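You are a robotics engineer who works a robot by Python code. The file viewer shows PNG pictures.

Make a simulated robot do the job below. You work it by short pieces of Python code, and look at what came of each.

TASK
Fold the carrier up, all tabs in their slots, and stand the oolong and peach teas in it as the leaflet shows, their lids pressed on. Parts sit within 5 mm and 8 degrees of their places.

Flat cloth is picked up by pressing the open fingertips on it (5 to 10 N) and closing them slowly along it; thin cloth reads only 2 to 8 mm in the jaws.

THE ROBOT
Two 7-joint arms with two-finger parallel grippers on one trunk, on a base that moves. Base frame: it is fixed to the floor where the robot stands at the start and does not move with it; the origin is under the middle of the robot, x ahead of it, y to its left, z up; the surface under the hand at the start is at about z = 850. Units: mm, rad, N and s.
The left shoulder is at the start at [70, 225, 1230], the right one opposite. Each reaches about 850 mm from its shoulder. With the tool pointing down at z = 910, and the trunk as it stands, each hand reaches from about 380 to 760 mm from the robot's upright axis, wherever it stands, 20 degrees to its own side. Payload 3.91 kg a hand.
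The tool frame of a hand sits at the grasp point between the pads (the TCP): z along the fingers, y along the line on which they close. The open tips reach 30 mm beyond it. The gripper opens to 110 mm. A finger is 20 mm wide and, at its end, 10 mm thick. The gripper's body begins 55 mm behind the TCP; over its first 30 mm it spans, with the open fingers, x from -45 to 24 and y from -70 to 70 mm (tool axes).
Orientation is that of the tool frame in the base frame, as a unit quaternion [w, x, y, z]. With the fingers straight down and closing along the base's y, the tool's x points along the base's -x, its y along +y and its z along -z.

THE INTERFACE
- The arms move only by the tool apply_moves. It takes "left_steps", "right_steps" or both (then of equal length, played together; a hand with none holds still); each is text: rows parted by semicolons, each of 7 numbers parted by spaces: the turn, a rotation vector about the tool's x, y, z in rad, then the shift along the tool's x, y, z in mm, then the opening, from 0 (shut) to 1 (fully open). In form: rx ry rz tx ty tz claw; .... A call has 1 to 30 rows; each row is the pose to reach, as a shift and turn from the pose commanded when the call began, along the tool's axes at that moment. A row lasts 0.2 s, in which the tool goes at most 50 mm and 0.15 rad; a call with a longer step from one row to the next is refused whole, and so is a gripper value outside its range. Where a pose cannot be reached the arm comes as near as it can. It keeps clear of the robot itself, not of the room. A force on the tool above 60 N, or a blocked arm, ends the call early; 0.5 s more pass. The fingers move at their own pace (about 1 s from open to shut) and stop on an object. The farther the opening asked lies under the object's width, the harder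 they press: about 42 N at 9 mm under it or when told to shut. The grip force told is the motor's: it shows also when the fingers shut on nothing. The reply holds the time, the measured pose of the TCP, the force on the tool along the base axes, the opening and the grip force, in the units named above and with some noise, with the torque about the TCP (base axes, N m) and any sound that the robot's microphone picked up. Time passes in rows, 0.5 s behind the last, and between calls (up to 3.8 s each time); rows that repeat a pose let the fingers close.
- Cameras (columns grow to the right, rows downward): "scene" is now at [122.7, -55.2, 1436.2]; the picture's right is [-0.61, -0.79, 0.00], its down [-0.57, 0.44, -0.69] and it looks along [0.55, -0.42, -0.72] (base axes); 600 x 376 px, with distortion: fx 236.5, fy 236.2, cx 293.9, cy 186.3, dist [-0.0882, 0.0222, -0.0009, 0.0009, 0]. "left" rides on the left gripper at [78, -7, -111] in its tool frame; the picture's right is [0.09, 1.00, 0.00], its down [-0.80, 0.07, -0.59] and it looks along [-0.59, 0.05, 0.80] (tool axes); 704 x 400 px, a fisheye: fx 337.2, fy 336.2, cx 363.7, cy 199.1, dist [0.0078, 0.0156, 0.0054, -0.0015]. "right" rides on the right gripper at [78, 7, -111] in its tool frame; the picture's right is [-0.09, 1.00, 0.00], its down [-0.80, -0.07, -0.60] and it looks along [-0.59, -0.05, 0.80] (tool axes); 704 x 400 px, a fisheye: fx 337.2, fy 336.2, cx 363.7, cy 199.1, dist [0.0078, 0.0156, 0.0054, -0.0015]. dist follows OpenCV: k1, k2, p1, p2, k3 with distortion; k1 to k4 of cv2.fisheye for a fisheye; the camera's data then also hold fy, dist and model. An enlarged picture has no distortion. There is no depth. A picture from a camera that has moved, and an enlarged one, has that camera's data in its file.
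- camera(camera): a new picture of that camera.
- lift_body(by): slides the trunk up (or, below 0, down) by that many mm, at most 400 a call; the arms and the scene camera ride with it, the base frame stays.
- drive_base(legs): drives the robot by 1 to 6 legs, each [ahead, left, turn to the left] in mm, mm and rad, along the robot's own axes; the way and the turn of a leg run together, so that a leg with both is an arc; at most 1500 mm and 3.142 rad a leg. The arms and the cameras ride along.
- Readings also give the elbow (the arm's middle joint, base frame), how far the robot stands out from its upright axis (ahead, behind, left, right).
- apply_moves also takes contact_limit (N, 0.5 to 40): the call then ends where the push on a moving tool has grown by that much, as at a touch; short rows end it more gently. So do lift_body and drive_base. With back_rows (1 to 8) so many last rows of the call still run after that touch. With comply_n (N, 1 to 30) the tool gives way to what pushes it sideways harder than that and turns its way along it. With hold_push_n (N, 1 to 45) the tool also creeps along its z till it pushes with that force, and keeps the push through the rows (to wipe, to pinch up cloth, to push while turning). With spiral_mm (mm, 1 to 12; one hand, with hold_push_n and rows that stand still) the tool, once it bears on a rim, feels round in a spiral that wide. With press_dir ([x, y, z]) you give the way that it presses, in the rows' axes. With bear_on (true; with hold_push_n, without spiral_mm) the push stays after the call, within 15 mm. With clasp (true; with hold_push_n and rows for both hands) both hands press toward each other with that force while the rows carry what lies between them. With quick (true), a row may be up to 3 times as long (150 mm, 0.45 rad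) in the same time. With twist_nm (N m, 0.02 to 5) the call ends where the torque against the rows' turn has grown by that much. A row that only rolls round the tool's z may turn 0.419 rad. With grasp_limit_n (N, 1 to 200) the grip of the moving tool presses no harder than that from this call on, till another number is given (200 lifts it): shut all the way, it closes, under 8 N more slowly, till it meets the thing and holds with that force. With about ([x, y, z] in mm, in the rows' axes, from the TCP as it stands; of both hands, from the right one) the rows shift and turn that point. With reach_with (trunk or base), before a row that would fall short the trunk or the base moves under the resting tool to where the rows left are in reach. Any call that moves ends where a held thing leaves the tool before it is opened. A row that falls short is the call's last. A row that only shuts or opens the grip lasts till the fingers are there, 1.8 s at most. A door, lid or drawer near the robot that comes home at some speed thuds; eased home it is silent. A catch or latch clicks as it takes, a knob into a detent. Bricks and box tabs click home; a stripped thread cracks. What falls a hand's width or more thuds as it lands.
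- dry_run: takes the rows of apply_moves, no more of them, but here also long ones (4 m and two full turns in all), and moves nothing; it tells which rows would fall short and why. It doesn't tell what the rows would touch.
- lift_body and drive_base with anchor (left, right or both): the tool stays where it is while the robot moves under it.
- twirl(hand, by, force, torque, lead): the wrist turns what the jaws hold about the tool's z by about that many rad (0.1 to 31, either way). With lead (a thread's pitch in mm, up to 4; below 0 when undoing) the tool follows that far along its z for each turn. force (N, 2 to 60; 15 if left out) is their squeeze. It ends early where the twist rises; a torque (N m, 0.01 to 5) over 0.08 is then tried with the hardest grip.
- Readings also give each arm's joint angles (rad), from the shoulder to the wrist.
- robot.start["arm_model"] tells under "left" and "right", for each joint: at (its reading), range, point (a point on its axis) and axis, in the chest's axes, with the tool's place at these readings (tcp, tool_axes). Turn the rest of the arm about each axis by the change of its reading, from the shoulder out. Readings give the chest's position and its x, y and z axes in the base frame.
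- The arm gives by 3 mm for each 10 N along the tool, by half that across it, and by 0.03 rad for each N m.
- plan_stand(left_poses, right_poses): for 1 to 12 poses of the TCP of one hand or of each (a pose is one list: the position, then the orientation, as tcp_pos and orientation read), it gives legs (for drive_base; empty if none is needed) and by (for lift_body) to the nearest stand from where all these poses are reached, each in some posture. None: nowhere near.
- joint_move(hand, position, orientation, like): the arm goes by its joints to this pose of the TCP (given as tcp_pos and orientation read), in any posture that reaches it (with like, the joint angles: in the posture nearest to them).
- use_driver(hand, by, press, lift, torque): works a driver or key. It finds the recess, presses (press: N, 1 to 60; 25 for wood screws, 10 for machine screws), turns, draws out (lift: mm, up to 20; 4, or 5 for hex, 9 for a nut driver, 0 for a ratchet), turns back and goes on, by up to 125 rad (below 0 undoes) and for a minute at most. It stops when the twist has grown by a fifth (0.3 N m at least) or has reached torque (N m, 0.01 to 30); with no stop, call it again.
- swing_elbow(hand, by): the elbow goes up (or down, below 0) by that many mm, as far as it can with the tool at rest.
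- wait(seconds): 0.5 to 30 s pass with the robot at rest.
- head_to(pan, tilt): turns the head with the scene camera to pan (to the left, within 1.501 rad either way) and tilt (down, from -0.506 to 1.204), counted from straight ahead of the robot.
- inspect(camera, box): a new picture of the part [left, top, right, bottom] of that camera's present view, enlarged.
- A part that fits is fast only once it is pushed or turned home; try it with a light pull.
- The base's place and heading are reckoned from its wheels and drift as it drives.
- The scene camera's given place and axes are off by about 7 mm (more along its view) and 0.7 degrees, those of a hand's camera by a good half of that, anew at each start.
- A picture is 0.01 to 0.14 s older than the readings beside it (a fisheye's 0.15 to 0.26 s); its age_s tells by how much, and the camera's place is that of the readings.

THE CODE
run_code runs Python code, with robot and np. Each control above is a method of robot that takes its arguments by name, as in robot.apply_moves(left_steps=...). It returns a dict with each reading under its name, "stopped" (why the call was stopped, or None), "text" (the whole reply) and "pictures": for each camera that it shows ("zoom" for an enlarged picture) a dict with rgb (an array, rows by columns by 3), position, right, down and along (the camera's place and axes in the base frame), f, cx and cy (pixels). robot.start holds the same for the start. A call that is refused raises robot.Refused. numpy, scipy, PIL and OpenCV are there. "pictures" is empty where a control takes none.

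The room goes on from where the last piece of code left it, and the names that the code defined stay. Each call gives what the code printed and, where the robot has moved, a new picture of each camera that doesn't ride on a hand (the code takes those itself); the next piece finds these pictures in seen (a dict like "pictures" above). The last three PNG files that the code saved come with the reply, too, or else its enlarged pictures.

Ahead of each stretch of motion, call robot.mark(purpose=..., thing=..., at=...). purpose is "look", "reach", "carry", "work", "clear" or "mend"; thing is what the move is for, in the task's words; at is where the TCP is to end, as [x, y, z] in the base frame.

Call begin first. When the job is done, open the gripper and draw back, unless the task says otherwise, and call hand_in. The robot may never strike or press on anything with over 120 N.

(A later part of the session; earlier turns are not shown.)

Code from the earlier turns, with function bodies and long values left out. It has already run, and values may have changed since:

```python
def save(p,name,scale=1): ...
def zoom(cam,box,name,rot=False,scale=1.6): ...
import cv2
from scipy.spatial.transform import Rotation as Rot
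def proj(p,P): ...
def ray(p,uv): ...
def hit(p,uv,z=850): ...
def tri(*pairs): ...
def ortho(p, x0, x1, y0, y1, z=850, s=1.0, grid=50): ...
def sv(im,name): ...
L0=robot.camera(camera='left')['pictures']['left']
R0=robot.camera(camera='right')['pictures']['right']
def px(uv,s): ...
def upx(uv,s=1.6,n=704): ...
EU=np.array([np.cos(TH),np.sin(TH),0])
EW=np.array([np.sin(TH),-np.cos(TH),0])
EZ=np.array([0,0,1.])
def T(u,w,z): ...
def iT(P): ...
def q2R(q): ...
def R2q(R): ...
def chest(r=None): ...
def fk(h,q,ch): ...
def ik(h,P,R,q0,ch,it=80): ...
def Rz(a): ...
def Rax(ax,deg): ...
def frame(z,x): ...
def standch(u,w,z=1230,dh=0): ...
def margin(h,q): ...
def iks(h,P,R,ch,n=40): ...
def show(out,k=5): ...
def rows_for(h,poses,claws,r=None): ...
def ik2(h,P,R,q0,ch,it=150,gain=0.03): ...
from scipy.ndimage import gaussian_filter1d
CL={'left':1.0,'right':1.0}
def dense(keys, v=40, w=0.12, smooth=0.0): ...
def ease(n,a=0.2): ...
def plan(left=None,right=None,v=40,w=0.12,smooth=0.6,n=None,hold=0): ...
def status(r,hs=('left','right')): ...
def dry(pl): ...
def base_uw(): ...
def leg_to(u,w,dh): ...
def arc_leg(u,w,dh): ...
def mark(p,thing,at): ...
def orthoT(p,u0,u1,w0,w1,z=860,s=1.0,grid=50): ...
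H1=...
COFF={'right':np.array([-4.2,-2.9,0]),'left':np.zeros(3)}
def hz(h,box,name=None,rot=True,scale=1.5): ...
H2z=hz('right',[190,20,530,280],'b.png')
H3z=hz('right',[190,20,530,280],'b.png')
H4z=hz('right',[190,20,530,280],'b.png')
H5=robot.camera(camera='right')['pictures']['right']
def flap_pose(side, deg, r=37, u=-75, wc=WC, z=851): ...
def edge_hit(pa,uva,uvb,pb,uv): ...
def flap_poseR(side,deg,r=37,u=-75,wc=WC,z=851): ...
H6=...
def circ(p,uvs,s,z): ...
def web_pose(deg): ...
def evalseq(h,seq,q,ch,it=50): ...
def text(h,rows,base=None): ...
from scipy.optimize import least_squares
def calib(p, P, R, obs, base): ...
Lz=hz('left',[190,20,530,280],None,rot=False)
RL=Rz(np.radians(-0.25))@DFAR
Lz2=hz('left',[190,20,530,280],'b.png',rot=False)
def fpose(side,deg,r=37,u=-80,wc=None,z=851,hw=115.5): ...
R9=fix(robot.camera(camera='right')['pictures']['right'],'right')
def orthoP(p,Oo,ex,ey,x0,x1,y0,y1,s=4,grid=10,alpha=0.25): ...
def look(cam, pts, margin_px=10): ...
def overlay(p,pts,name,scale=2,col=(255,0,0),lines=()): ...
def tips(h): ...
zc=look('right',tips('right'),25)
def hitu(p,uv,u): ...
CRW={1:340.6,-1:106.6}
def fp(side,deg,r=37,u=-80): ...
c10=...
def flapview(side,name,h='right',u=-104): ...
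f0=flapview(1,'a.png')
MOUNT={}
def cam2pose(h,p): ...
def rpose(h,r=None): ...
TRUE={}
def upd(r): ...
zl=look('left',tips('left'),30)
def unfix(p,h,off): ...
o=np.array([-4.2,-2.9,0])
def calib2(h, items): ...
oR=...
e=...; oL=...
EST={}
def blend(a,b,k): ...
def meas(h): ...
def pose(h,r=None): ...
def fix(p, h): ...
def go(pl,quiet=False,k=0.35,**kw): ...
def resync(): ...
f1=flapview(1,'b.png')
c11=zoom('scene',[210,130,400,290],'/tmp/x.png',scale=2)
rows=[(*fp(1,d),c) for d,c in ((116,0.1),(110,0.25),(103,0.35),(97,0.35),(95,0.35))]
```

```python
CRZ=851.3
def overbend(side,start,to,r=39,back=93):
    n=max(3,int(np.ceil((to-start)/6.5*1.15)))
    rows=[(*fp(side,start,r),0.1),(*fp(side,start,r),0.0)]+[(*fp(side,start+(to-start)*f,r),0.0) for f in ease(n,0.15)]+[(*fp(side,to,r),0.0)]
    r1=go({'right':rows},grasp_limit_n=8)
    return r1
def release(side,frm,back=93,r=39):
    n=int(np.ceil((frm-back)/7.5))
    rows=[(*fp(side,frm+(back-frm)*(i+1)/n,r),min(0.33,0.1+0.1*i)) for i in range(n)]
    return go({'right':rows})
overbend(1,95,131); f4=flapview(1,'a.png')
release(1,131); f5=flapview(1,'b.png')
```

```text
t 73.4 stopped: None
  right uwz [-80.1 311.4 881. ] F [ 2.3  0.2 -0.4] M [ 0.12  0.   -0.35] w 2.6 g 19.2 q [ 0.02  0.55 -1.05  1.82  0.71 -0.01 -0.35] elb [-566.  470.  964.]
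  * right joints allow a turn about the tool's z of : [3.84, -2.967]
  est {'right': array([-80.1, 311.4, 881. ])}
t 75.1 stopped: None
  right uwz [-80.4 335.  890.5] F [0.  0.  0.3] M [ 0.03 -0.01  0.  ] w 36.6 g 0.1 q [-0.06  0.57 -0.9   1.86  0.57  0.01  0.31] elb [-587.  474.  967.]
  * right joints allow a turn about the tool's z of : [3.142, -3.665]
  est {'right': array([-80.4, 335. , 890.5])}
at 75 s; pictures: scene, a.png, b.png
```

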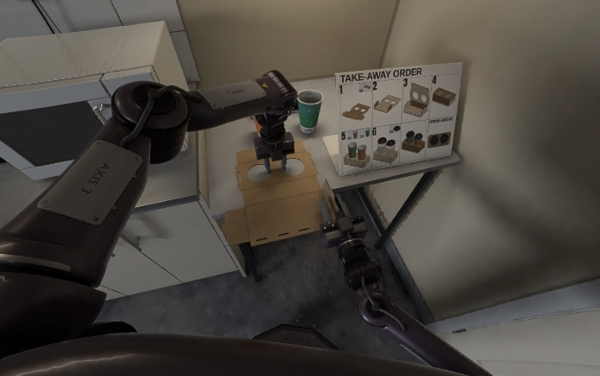

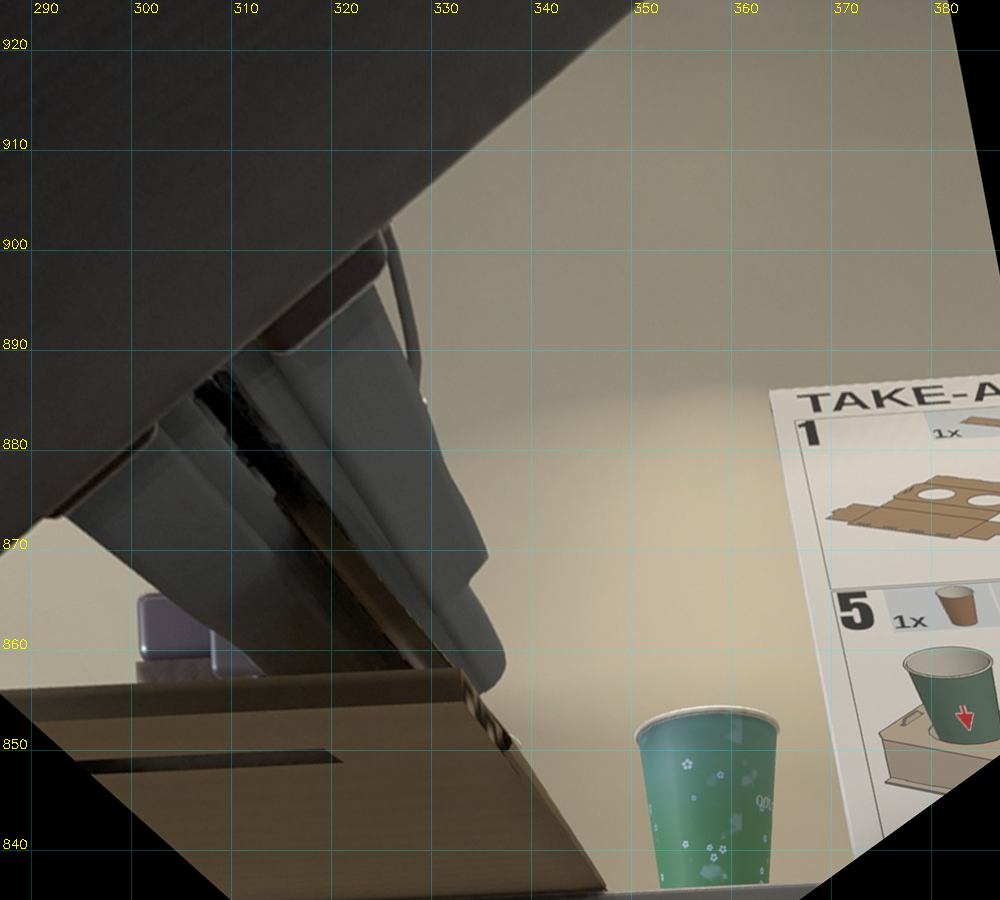

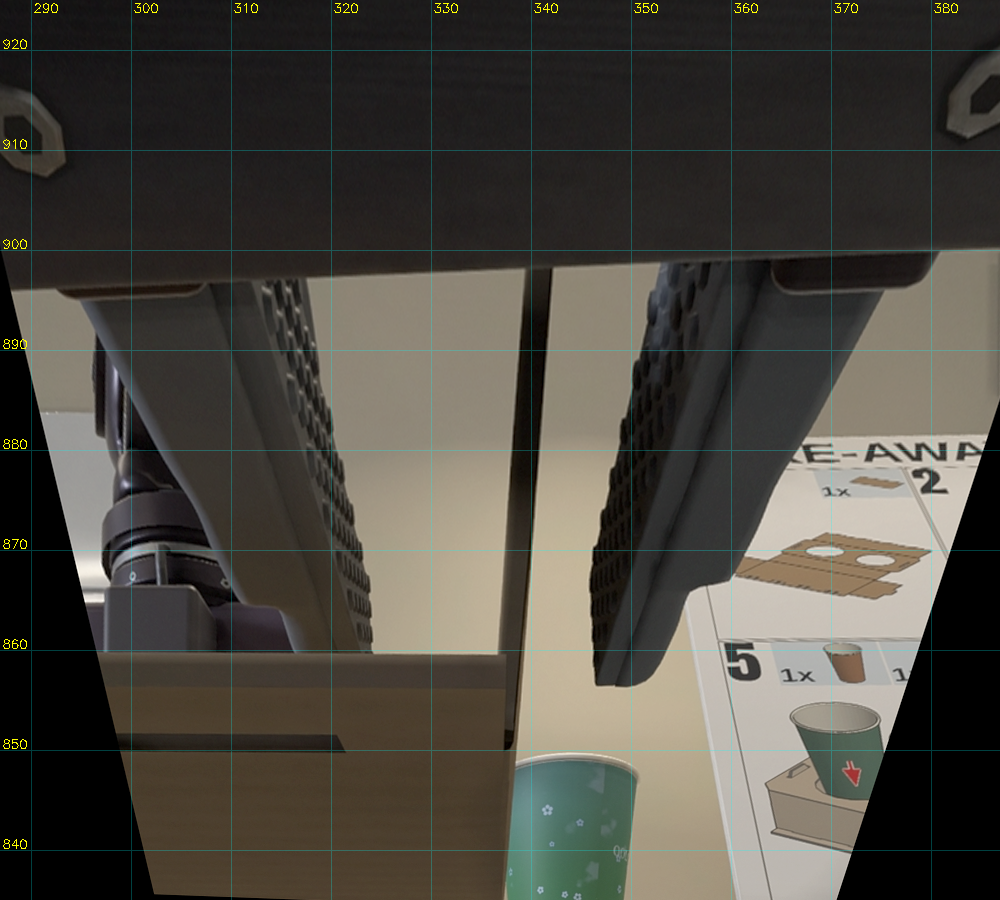

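```python
CRW[1]=337.2; CRZ=851.3
overbend(1,93,137.5); f6=flapview(1,'a.png')
release(1,137.5); f7=flapview(1,'b.png')
c12=zoom('scene',[210,130,400,290],'c.png',scale=2)
```

```text
t 79.7 stopped: None
  right uwz [-80.  308.6 878.1] F [1.3 2.  0.4] M [ 0.12  0.06 -0.61] w 2.5 g 15.1 q [ 0.04  0.54 -1.08  1.79  0.73 -0.01 -0.45] elb [-562.  471.  963.]
  * right joints allow a turn about the tool's z of : [4.014, -2.793]
  est {'right': array([-80. , 308.6, 878.1])}
t 81.3 stopped: None
  right uwz [-79.7 334.8 889.8] F [-0.4  0.4 -0.7] M [ 0.01 -0.01  0.  ] w 35.9 g 0.1 q [-0.05  0.57 -0.91  1.85  0.57  0.02  0.31] elb [-585.  472.  968.]
  * right joints allow a turn about the tool's z of : [3.142, -3.665]
  est {'right': array([-79.7, 334.8, 889.8])}
at 81 s; pictures: scene, a.png, b.png, c.png
```

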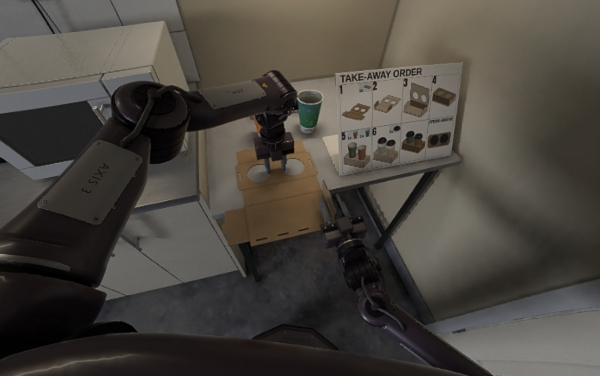

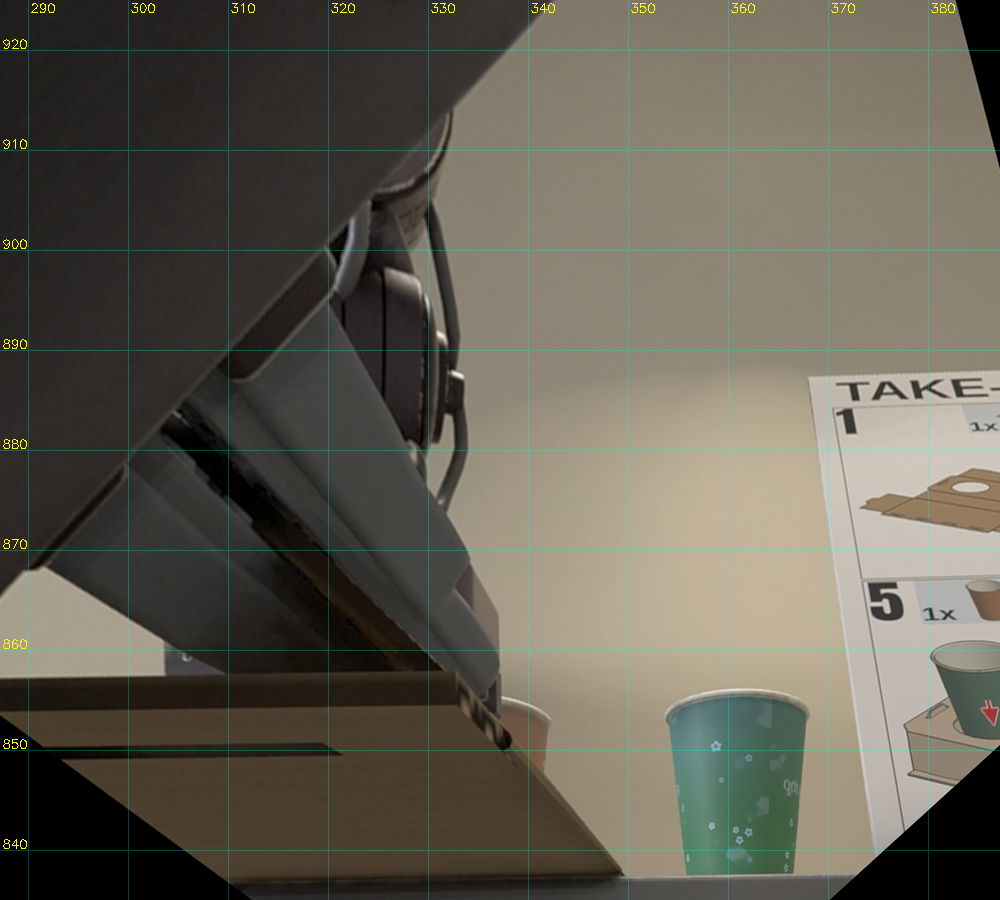

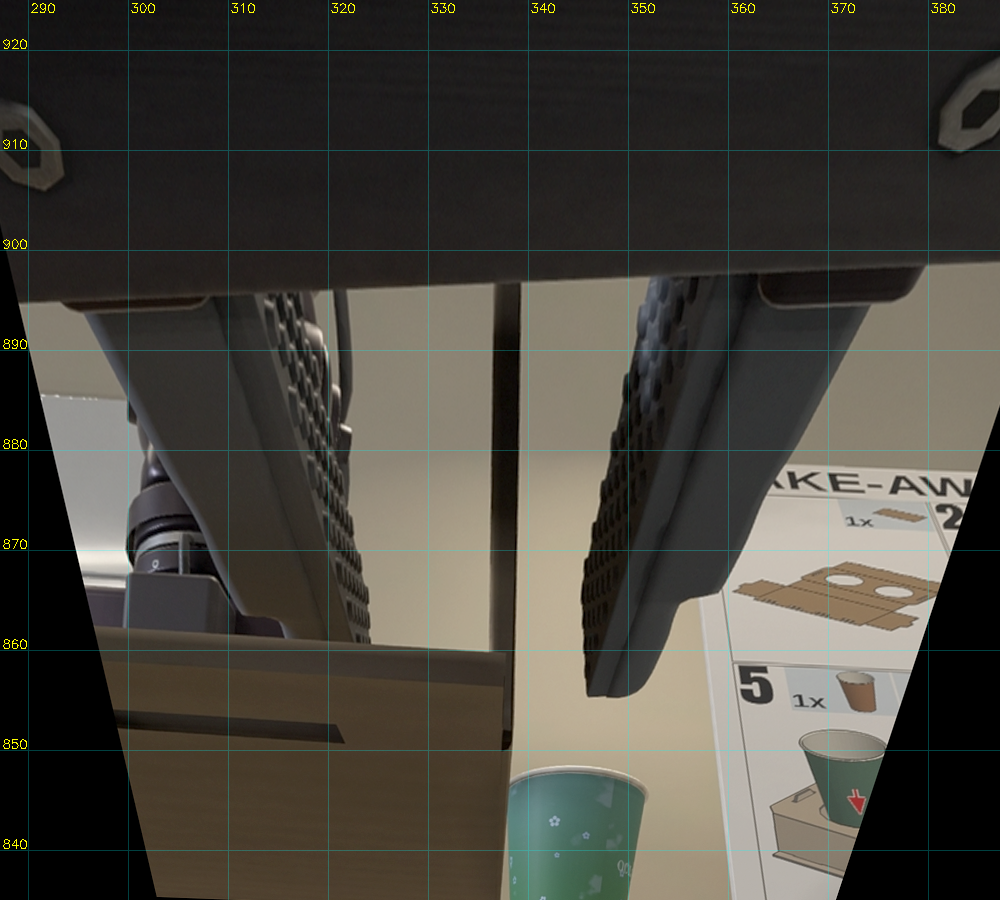

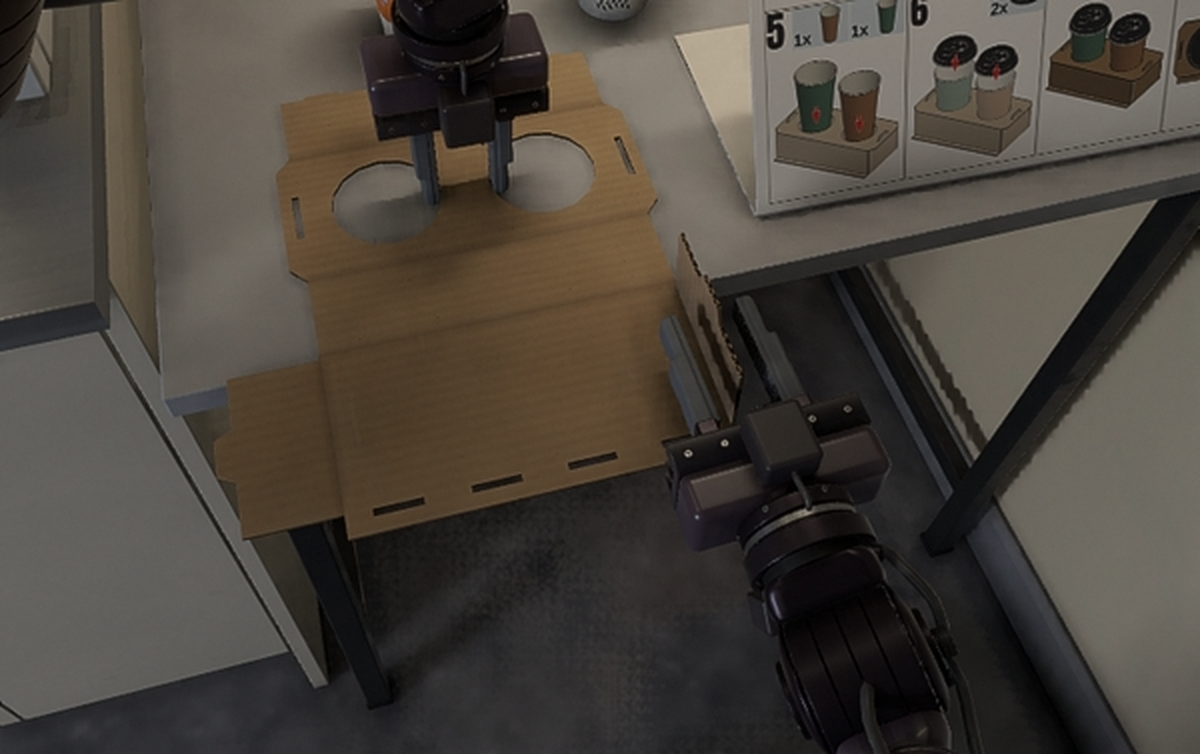

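```python
f7=flapview(1,'a.png'); print(f7['age_s'])
r=upd(robot.wait(seconds=0.5)); print(r['t'])
f8=flapview(1,'b.png')
def edge_fit(im,p0,p1,half=8,n=25,sign=0):
    # strongest brightness step across the segment p0-p1 (pixels); returns point and direction
    g=cv2.GaussianBlur(im.astype(np.float32).mean(2) if im.ndim==3 else im.astype(np.float32),(0,0),1.0)
    p0=np.array(p0,float); p1=np.array(p1,float); d=(p1-p0)/np.linalg.norm(p1-p0); nn=np.array([-d[1],d[0]]); pts=[]
    s=np.arange(-half,half+0.01,0.25)
    for t in np.linspace(0,1,n):
        c=p0+(p1-p0)*t; xy=(c+s[:,None]*nn).astype(np.float32)
        v=cv2.remap(g,xy[None,:,0],xy[None,:,1],cv2.INTER_LINEAR)[0]; dv=np.gradient(gaussian_filter1d(v,2))
        dv=np.abs(dv) if sign==0 else dv*sign
        k=dv.argmax(); lo,hi=max(0,k-6),k+7; ww=np.maximum(dv[lo:hi],0); pts.append(c+nn*(s[lo:hi]@ww/max(ww.sum(),1e-6)))
    pts=np.array(pts); vx,vy,x0,y0=cv2.fitLine(pts.astype(np.float32),cv2.DIST_HUBER,0,0.01,0.01).ravel()
    dd=np.array([vx,vy]); dd*=np.sign(dd@d); return np.array([x0,y0]),dd
```

```text
0.231
81.8
at 82 s; pictures: scene, a.png, b.png
```

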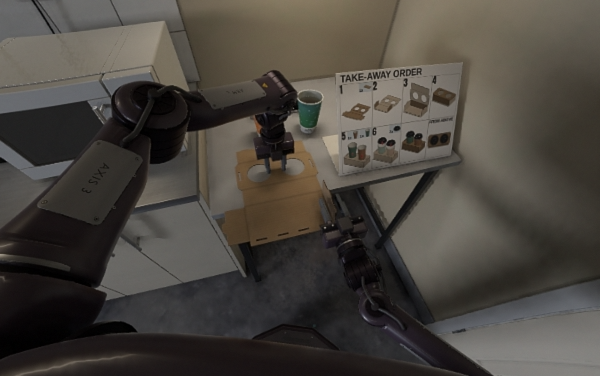

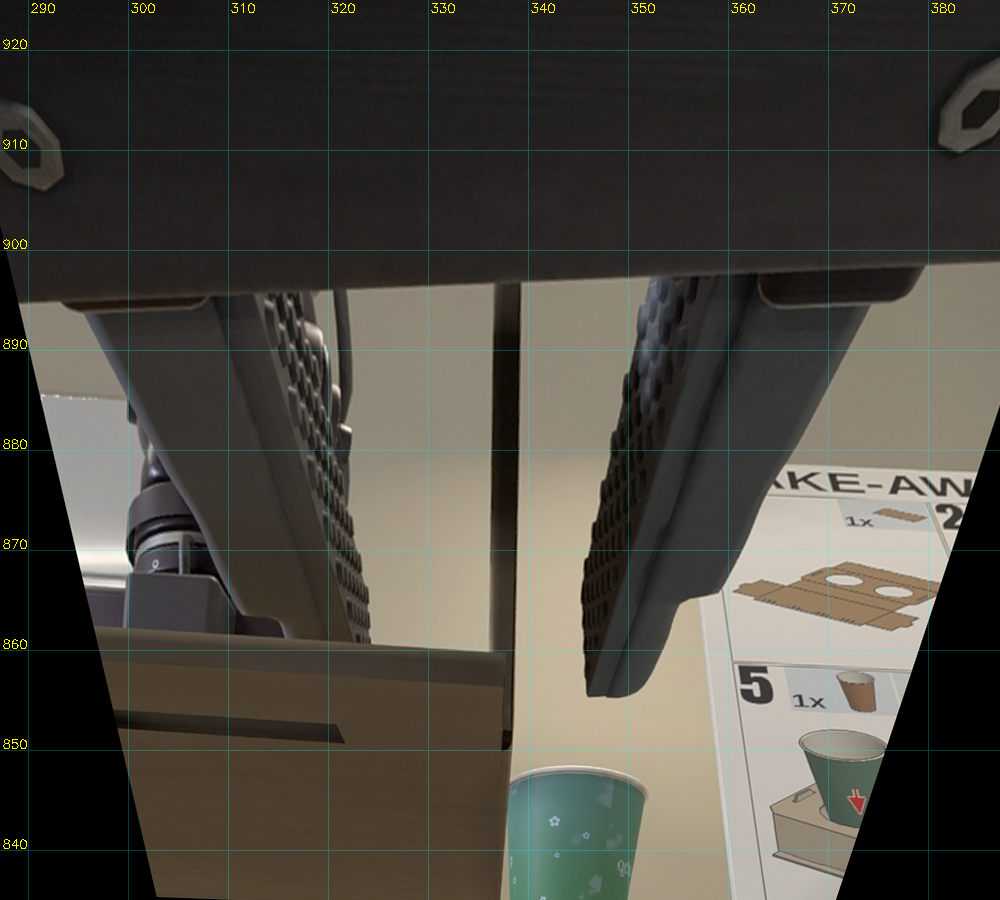

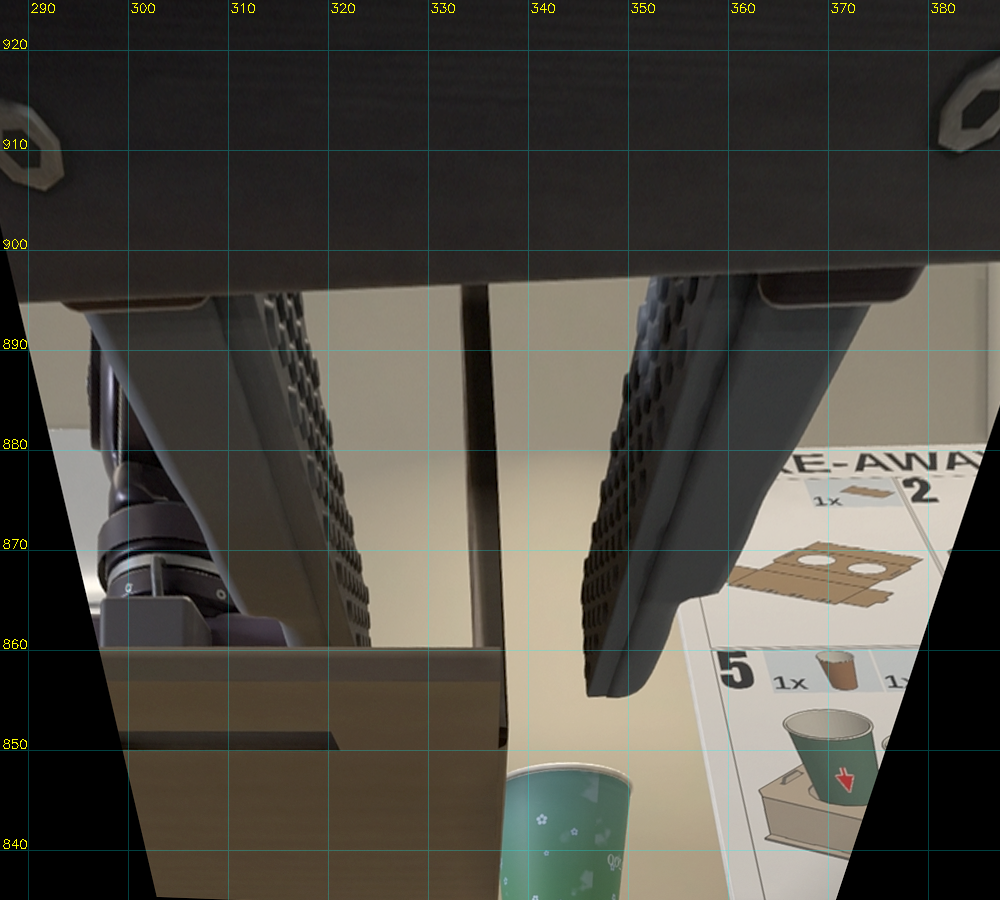

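```python
CRW[1]=336.8; CRZ=851.3
r=go({'right':[(*fp(1,91,39),0.1),(*fp(1,88.5,39),0.0),(*fp(1,88.5,39),0.0)]},grasp_limit_n=8)
r=go({'right':[(*fp(1,88.5,39),0.3)]*3})
f9=flapview(1,'b.png')
```

```text
t 83.3 stopped: None
  right uwz [-79.9 337.6 890.5] F [ 0.1 -0.5  0. ] M [-0.01  0.    0.  ] w 26.6 g 0.0 q [-0.06  0.57 -0.88  1.86  0.56  0.02  0.39] elb [-588.  470.  970.]
  * right joints allow a turn about the tool's z of : [3.142, -3.665]
  est {'right': array([-79.9, 337.6, 890.5])}
t 84.2 stopped: None
  right uwz [-80.1 338.  890. ] F [ 1.2 -0.3  0.1] M [0.   0.02 0.01] w 33.0 g 0.0 q [-0.06  0.57 -0.88  1.86  0.56  0.02  0.39] elb [-588.  470.  970.]
  * left_mean force : [0.23, 1.18, 2.53]
  * right_mean force : [-0.07, 0.34, 0.29]
  * right joints allow a turn about the tool's z of : [3.142, -3.665]
  est {'right': array([-80.1, 338. , 890. ])}
at 84 s; pictures: scene, b.png
```

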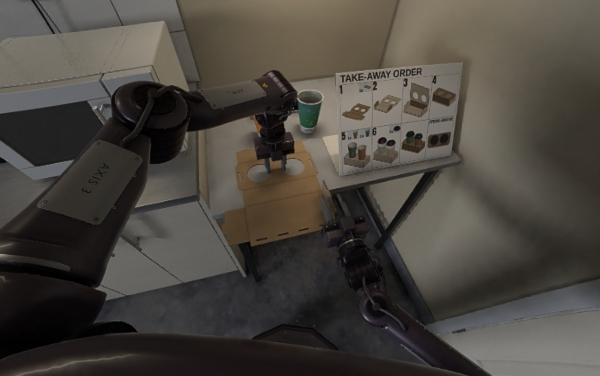

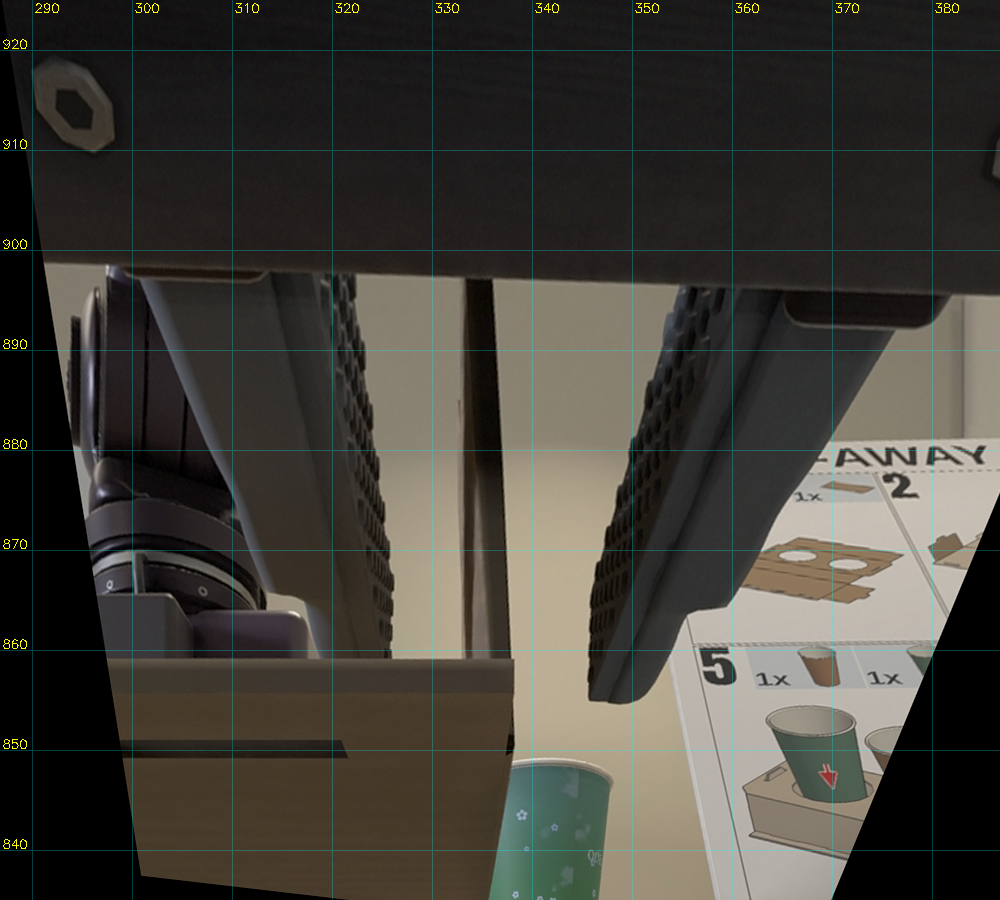

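```python
P,R=pose('right')
r=go({'right':[(P,R,0.0)]*2},grasp_limit_n=10,k=0)
r=go({'right':[(P,R,0.25)]*3},k=0)
f9=flapview(1,'b.png')
```

```text
t 86.6 stopped: None
  right uwz [-80.1 338.  890. ] F [0.5 0.7 0. ] M [-0.02  0.   -0.18] w 2.7 g 8.6 q [-0.06  0.57 -0.88  1.86  0.56  0.01  0.38] elb [-588.  470.  970.]
  * left_mean force : [0.02, 0.81, 2.69]
  * right_mean force : [0.09, -0.1, -0.04]
  * right joints allow a turn about the tool's z of : [3.142, -3.665]
  est {'right': array([-80.1, 338. , 890. ])}
t 88.0 stopped: None
  right uwz [-80.1 338.  890. ] F [ 0.6  0.8 -0.1] M [0.05 0.03 0.02] w 27.8 g 0.0 q [-0.06  0.57 -0.88  1.86  0.56  0.02  0.39] elb [-588.  473.  970.]
  * left_mean force : [-0.09, 0.73, 2.31]
  * right_mean force : [0.21, -0.25, -0.26]
  * right joints allow a turn about the tool's z of : [3.142, -3.665]
  est {'right': array([-80.1, 338. , 890. ])}
at 88 s; pictures: scene, b.png
```

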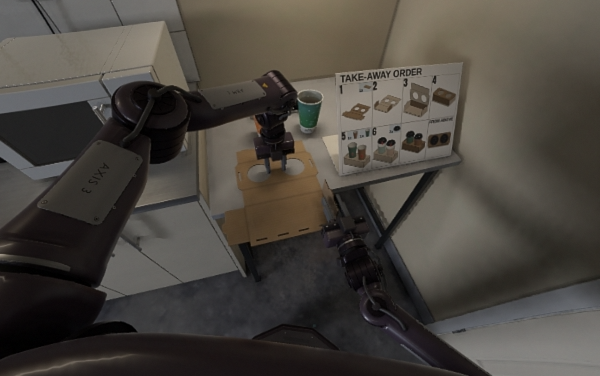

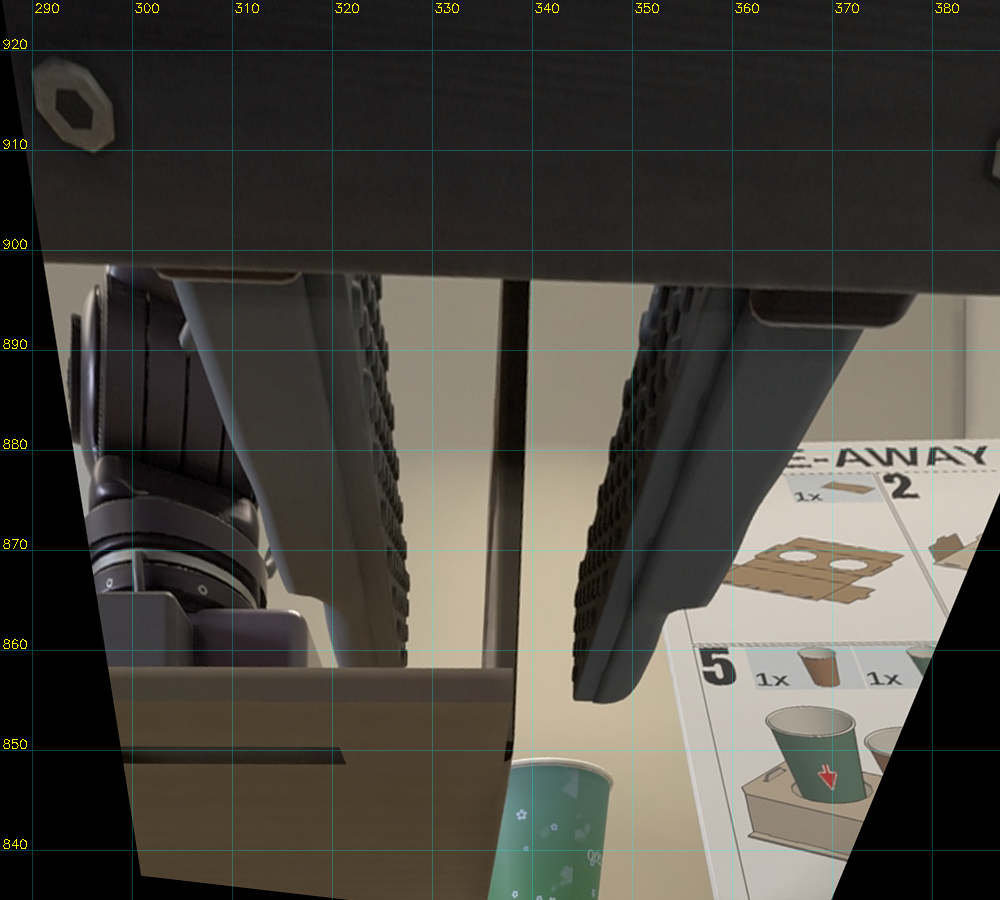

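```python
P,R=pose('right')
Rr=Rax(EU,-1.8); C0=T(-80,337.0,851)
P2,R2=C0+Rr@(P-C0),Rr@R
print(iT(P2))
r=go({'right':[(P,R,0.0),(P2,R2,0.0),(P2,R2,0.0),(P2,R2,0.0),(P2,R2,0.25),(P2,R2,0.25)]},grasp_limit_n=10,k=0)
def flapangle(side,name='b.png'):
    z=flapview(side,name); c=CRW[side]
    im=orthoP(z,T(-104,0,0),EW,EZ,c-50,c+50,835,925,10,grid=0)
    return z,im
f9,im=flapangle(1)
p,d=edge_fit(im,(510,620),(510,300),half=20,sign=1); p2,d2=edge_fit(im,(120,668),(460,668),half=14,sign=-1)
print(p,np.degrees(np.arctan2(-d[1],d[0])),p2,np.degrees(np.arctan2(-d2[1],d2[0])))
```

```text
[-80.07 336.82 890.  ]
t 91.2 stopped: None
  right uwz [-80.1 336.8 890. ] F [ 0.   1.1 -0.2] M [0.03 0.02 0.01] w 27.7 g 0.0 q [-0.06  0.57 -0.89  1.86  0.56  0.02  0.36] elb [-591.  471.  967.]
  * left_mean force : [-0.28, 1.19, 2.59]
  * right_mean force : [-0.11, -0.35, 0.46]
  * right joints allow a turn about the tool's z of : [3.142, -3.665]
  est {'right': array([-80.1, 336.8, 890. ])}
[517.72 436.  ] 89.970764 [319.75 668.57] 1.4147255
at 91 s; pictures: scene, b.png
```

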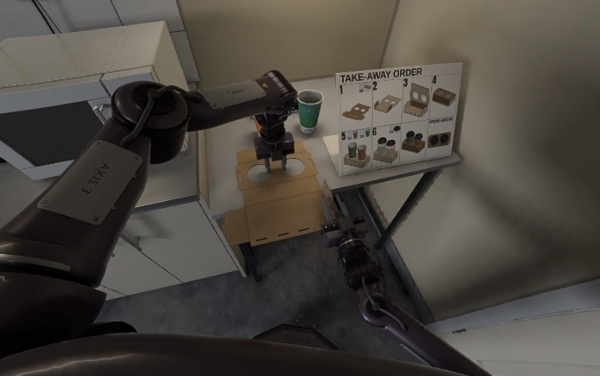

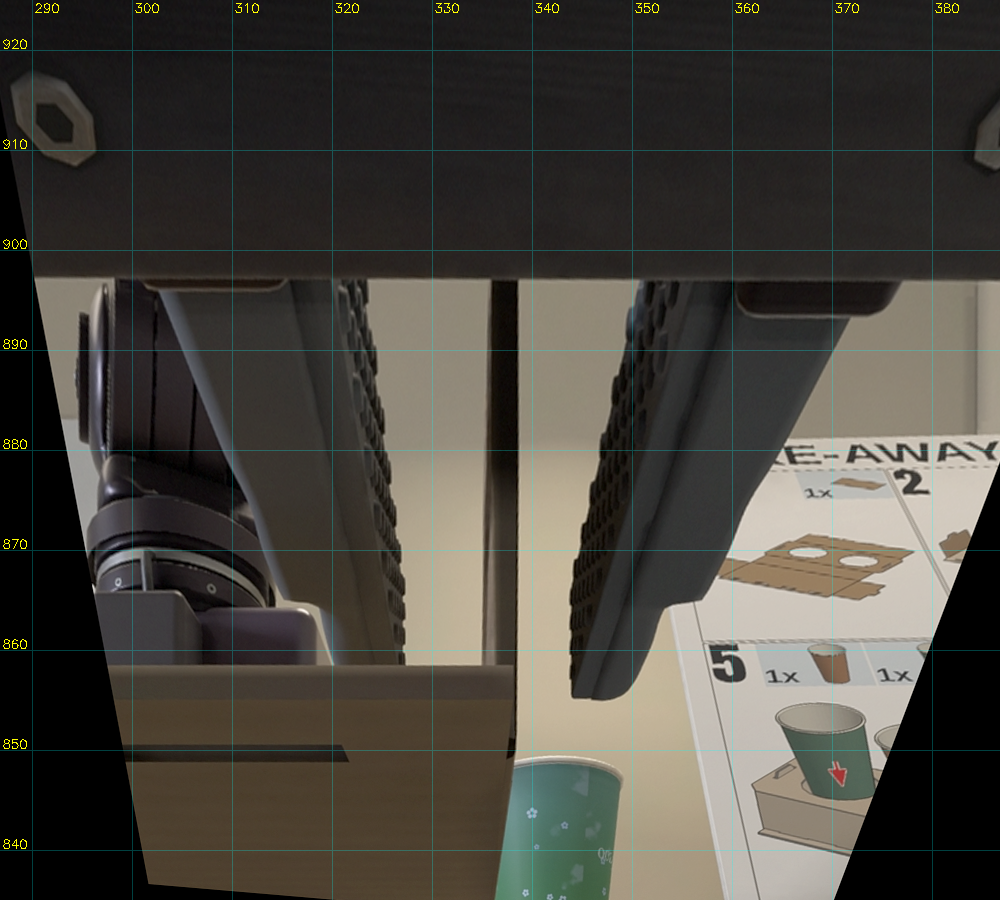

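```python
CRW[-1]=103.5
mark('reach','left side flap of the carrier',fp(-1,0,39)[0])
P,R=pose('right'); Pp,Rp=fp(-1,0,39,u=-160)
pl=plan(right=[(P-EU*80,R,0.25),(T(-185,220,870),Rax(EU,-45)@R if np.trace((Rax(EU,-45)@R).T@Rp)>np.trace((Rax(EU,45)@R).T@Rp) else Rax(EU,45)@R,0.3),(Pp,Rp,0.3)],v=35,smooth=0.5,hold=1)
print(np.array([iT(p) for p,_,_ in pl['right']]).round())
d=dry(pl)
if 'every row' in d['text']:
    r=go(pl)
    z=look('right',[T(-104,30,851),T(-104,120,851),T(-104,100,875),T(-104,100,825)])
    sv(orthoP(z,T(-104,0,0),EW,EZ,30,140,825,880,10),'a.png')
    c13=zoom('scene',[210,130,400,290],'c.png',scale=2)
```

```text
[[ -88.  337.  890.]
 [-105.  337.  890.]
 [-130.  337.  890.]
 [-155.  332.  889.]
 [-164.  318.  887.]
 [-168.  301.  884.]
 [-171.  284.  881.]
 [-175.  267.  878.]
 [-179.  249.  875.]
 [-182.  232.  872.]
 [-183.  213.  869.]
 [-180.  190.  866.]
 [-177.  167.  864.]
 [-173.  144.  861.]
 [-169.  121.  858.]
 [-165.   99.  855.]
 [-163.   81.  853.]
 [-161.   70.  852.]
 [-160.   65.  851.]
 [-160.   65.  851.]]
dry(20 rows): every row is in reach
t 96.1 stopped: None
  right uwz [-160.3   65.   851. ] F [0.1 0.2 0.3] M [-0.01  0.    0.  ] w 32.7 g 0.1 q [-0.14  0.02 -1.42  1.46  1.05  0.2  -1.51] elb [-562.  309.  927.]
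  * right joints allow a turn about the tool's z of : [2.443, -1.745]
  est {'right': array([-160.3,   65. ,  851. ])}
at 96 s; pictures: scene, a.png, c.png
```

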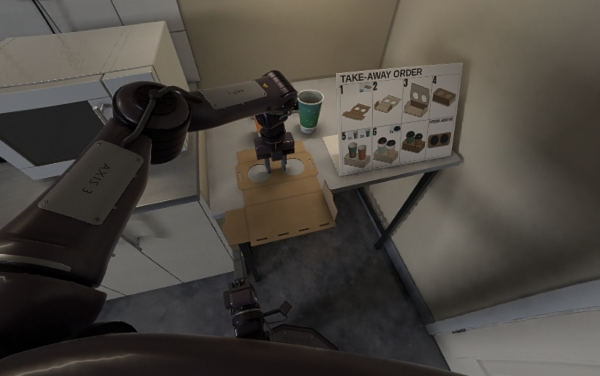

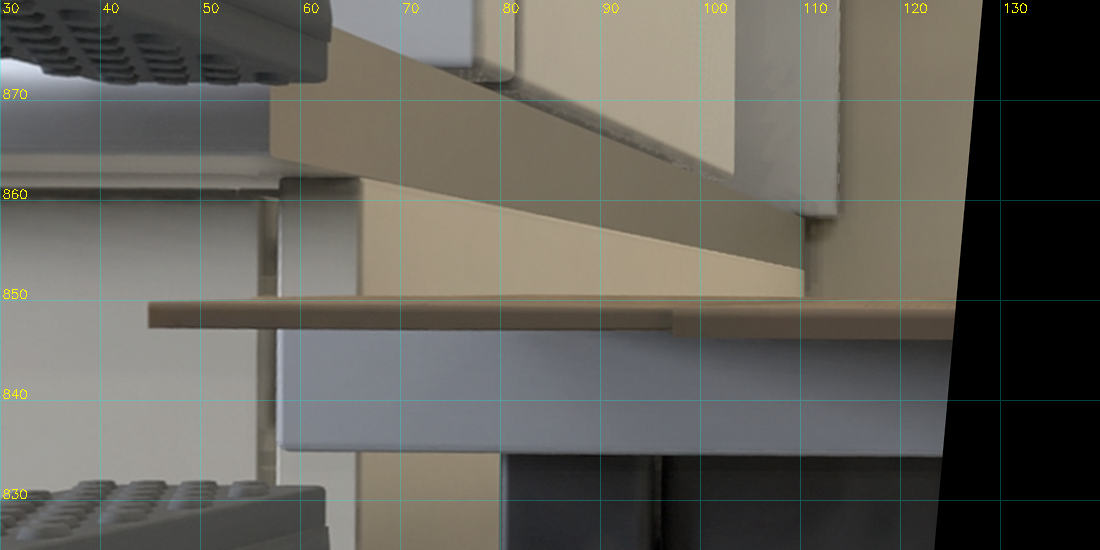

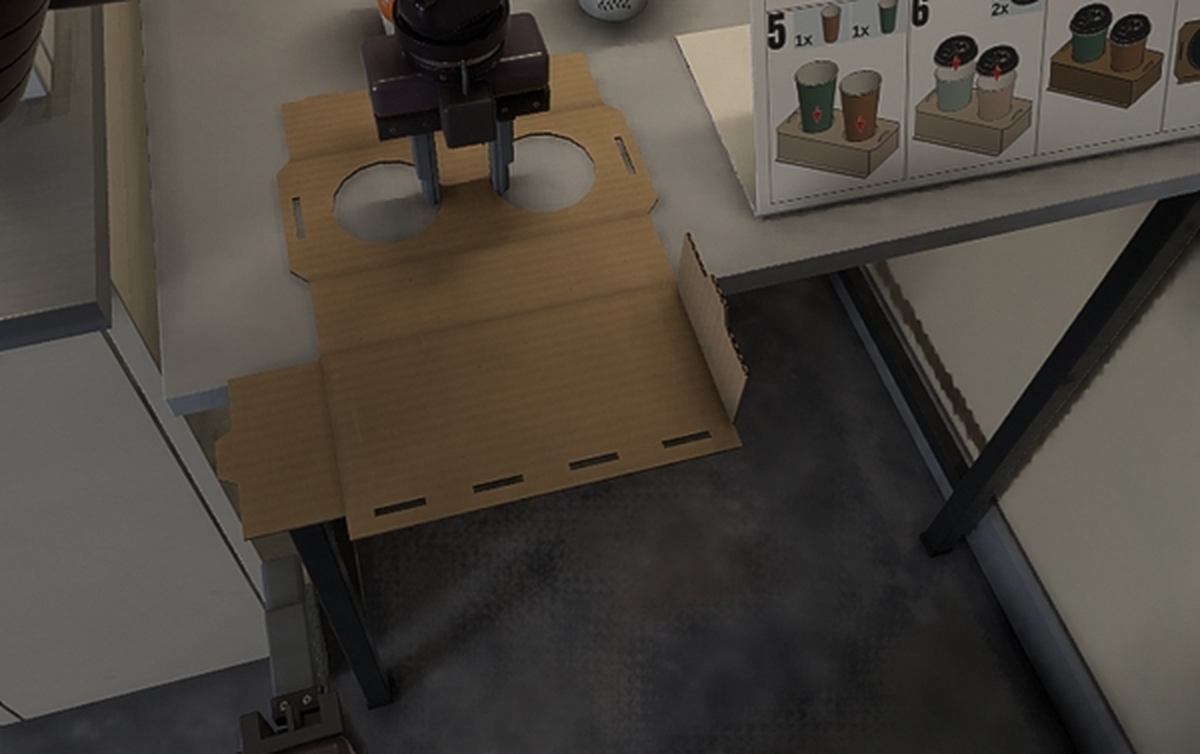

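```python
CRW[-1]=102.6; CRZ=850.0
P,R=fp(-1,0,39)
app=plan(right=[(P,R,0.15)],v=25)['right']
arc=[(*fp(-1,138*f,39),0.0) for f in ease(21,0.12)]+[(*fp(-1,138,39),0.0)]*2
d=dry({'right':app+arc})
if 'every row' in d['text']:
    r=go({'right':app+[(P,R,0.0)]},grasp_limit_n=10)
    print(dry({'right':arc})['text'])
    mark('work','left side flap of the carrier',fp(-1,90,39)[0])
    r=go({'right':arc},grasp_limit_n=10); status(r,('left',))
    f10=flapview(-1,'a.png')
```

```text
dry(27 rows): every row is in reach
t 98.2 stopped: None
  right uwz [-80.3  63.7 850.4] F [-1.2  1.5  2.7] M [-0.04  0.18  0.  ] w 2.7 g 15.8 q [-0.02 -0.11 -1.31  1.28  0.94  0.15 -1.45] elb [-506.  289.  931.]
  * right joints allow a turn about the tool's z of : [0.175, -1.745]
  est {'right': array([-80.3,  63.7, 850.4])}
dry(23 rows): every row is in reach
every row is in reach
t 102.9 stopped: None
  right uwz [-80.2 130.9 876.3] F [-4.  -1.2  3.7] M [ 0.01  0.23 -0.15] w 2.8 g 16.0 q [-0.36 -0.1  -0.83  1.62  0.38  0.26  0.58] elb [-598.  257.  946.]
  * left_mean force : [2.24, -1.53, 1.89]
  * right_mean force : [-2.59, 2.99, 3.22]
  * right joints allow a turn about the tool's z of : [0.0, -4.363]
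  est {'right': array([-80.2, 130.9, 876.3])}
t 102.9 stopped: None
  left uwz [119.6 222.5 879.5] F [2.6 1.4 3.3] M [-0.14  0.08  0.24] w 37.5 g 19.9 q [ 1.6   0.1  -2.09  0.76 -1.21  0.38 -0.46] elb [ -77.   18. 1227.]
  * left_mean force : [2.24, -1.53, 1.89]
  * right_mean force : [-2.59, 2.99, 3.22]
  * right joints allow a turn about the tool's z of : [0.0, -4.363]
at 103 s; pictures: scene, a.png
```

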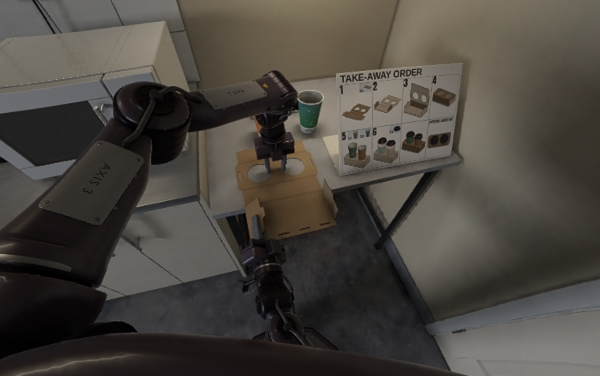

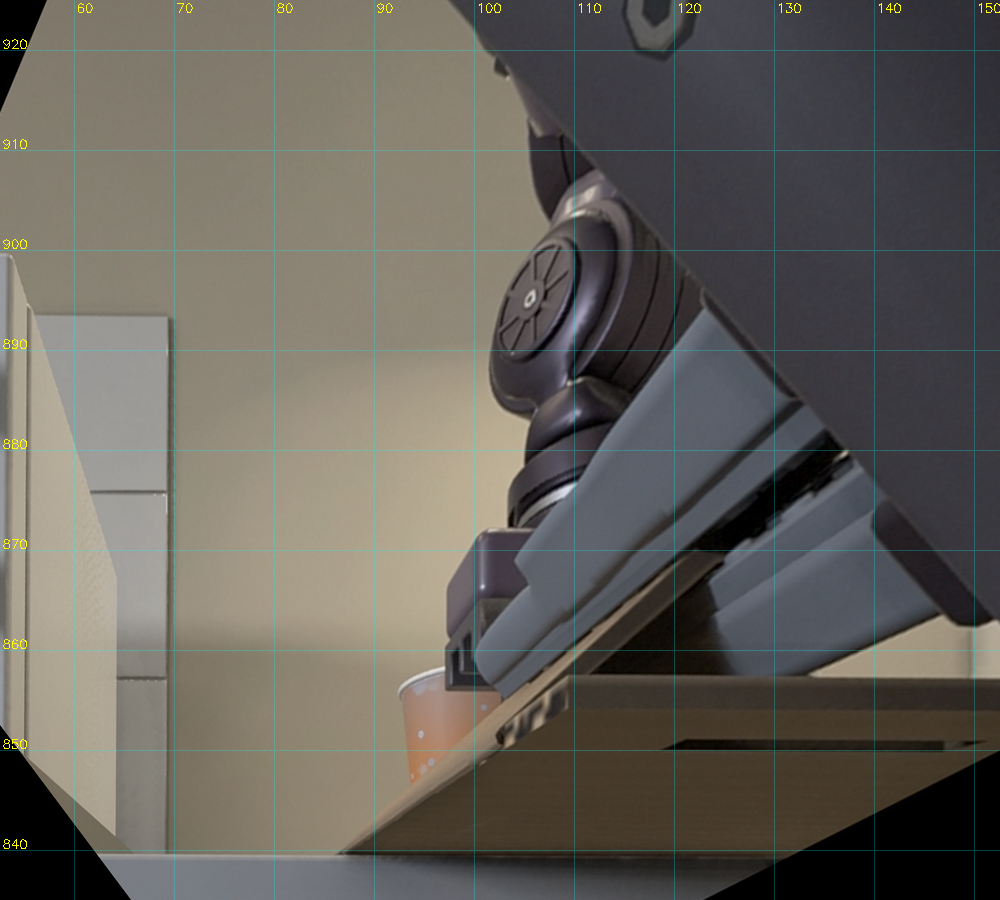

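```python
CRZ=850.6
rows=[(*fp(-1,138+(90-138)*f,39),0.0) for f in ease(8,0.2)]+[(*fp(-1,90,39),0.0)]*2+[(*fp(-1,90,39),0.25)]*2
r=go({'right':rows},grasp_limit_n=10,k=0.2)
f11,im=flapangle(-1)
```

```text
t 105.8 stopped: None
  right uwz [-80.1 102.5 889.4] F [-0.8  0.1 -0.7] M [-0.03 -0.01 -0.01] w 27.8 g 0.0 q [-0.24 -0.07 -1.03  1.59  0.62  0.18 -0.17] elb [-569.  278.  936.]
  * left_mean force : [1.51, -1.33, 3.01]
  * right_mean force : [-0.53, 0.69, 1.65]
  * right joints allow a turn about the tool's z of : [0.524, -3.316]
  est {'right': array([-80.1, 102.5, 889.4])}
at 106 s; pictures: scene, b.png
```

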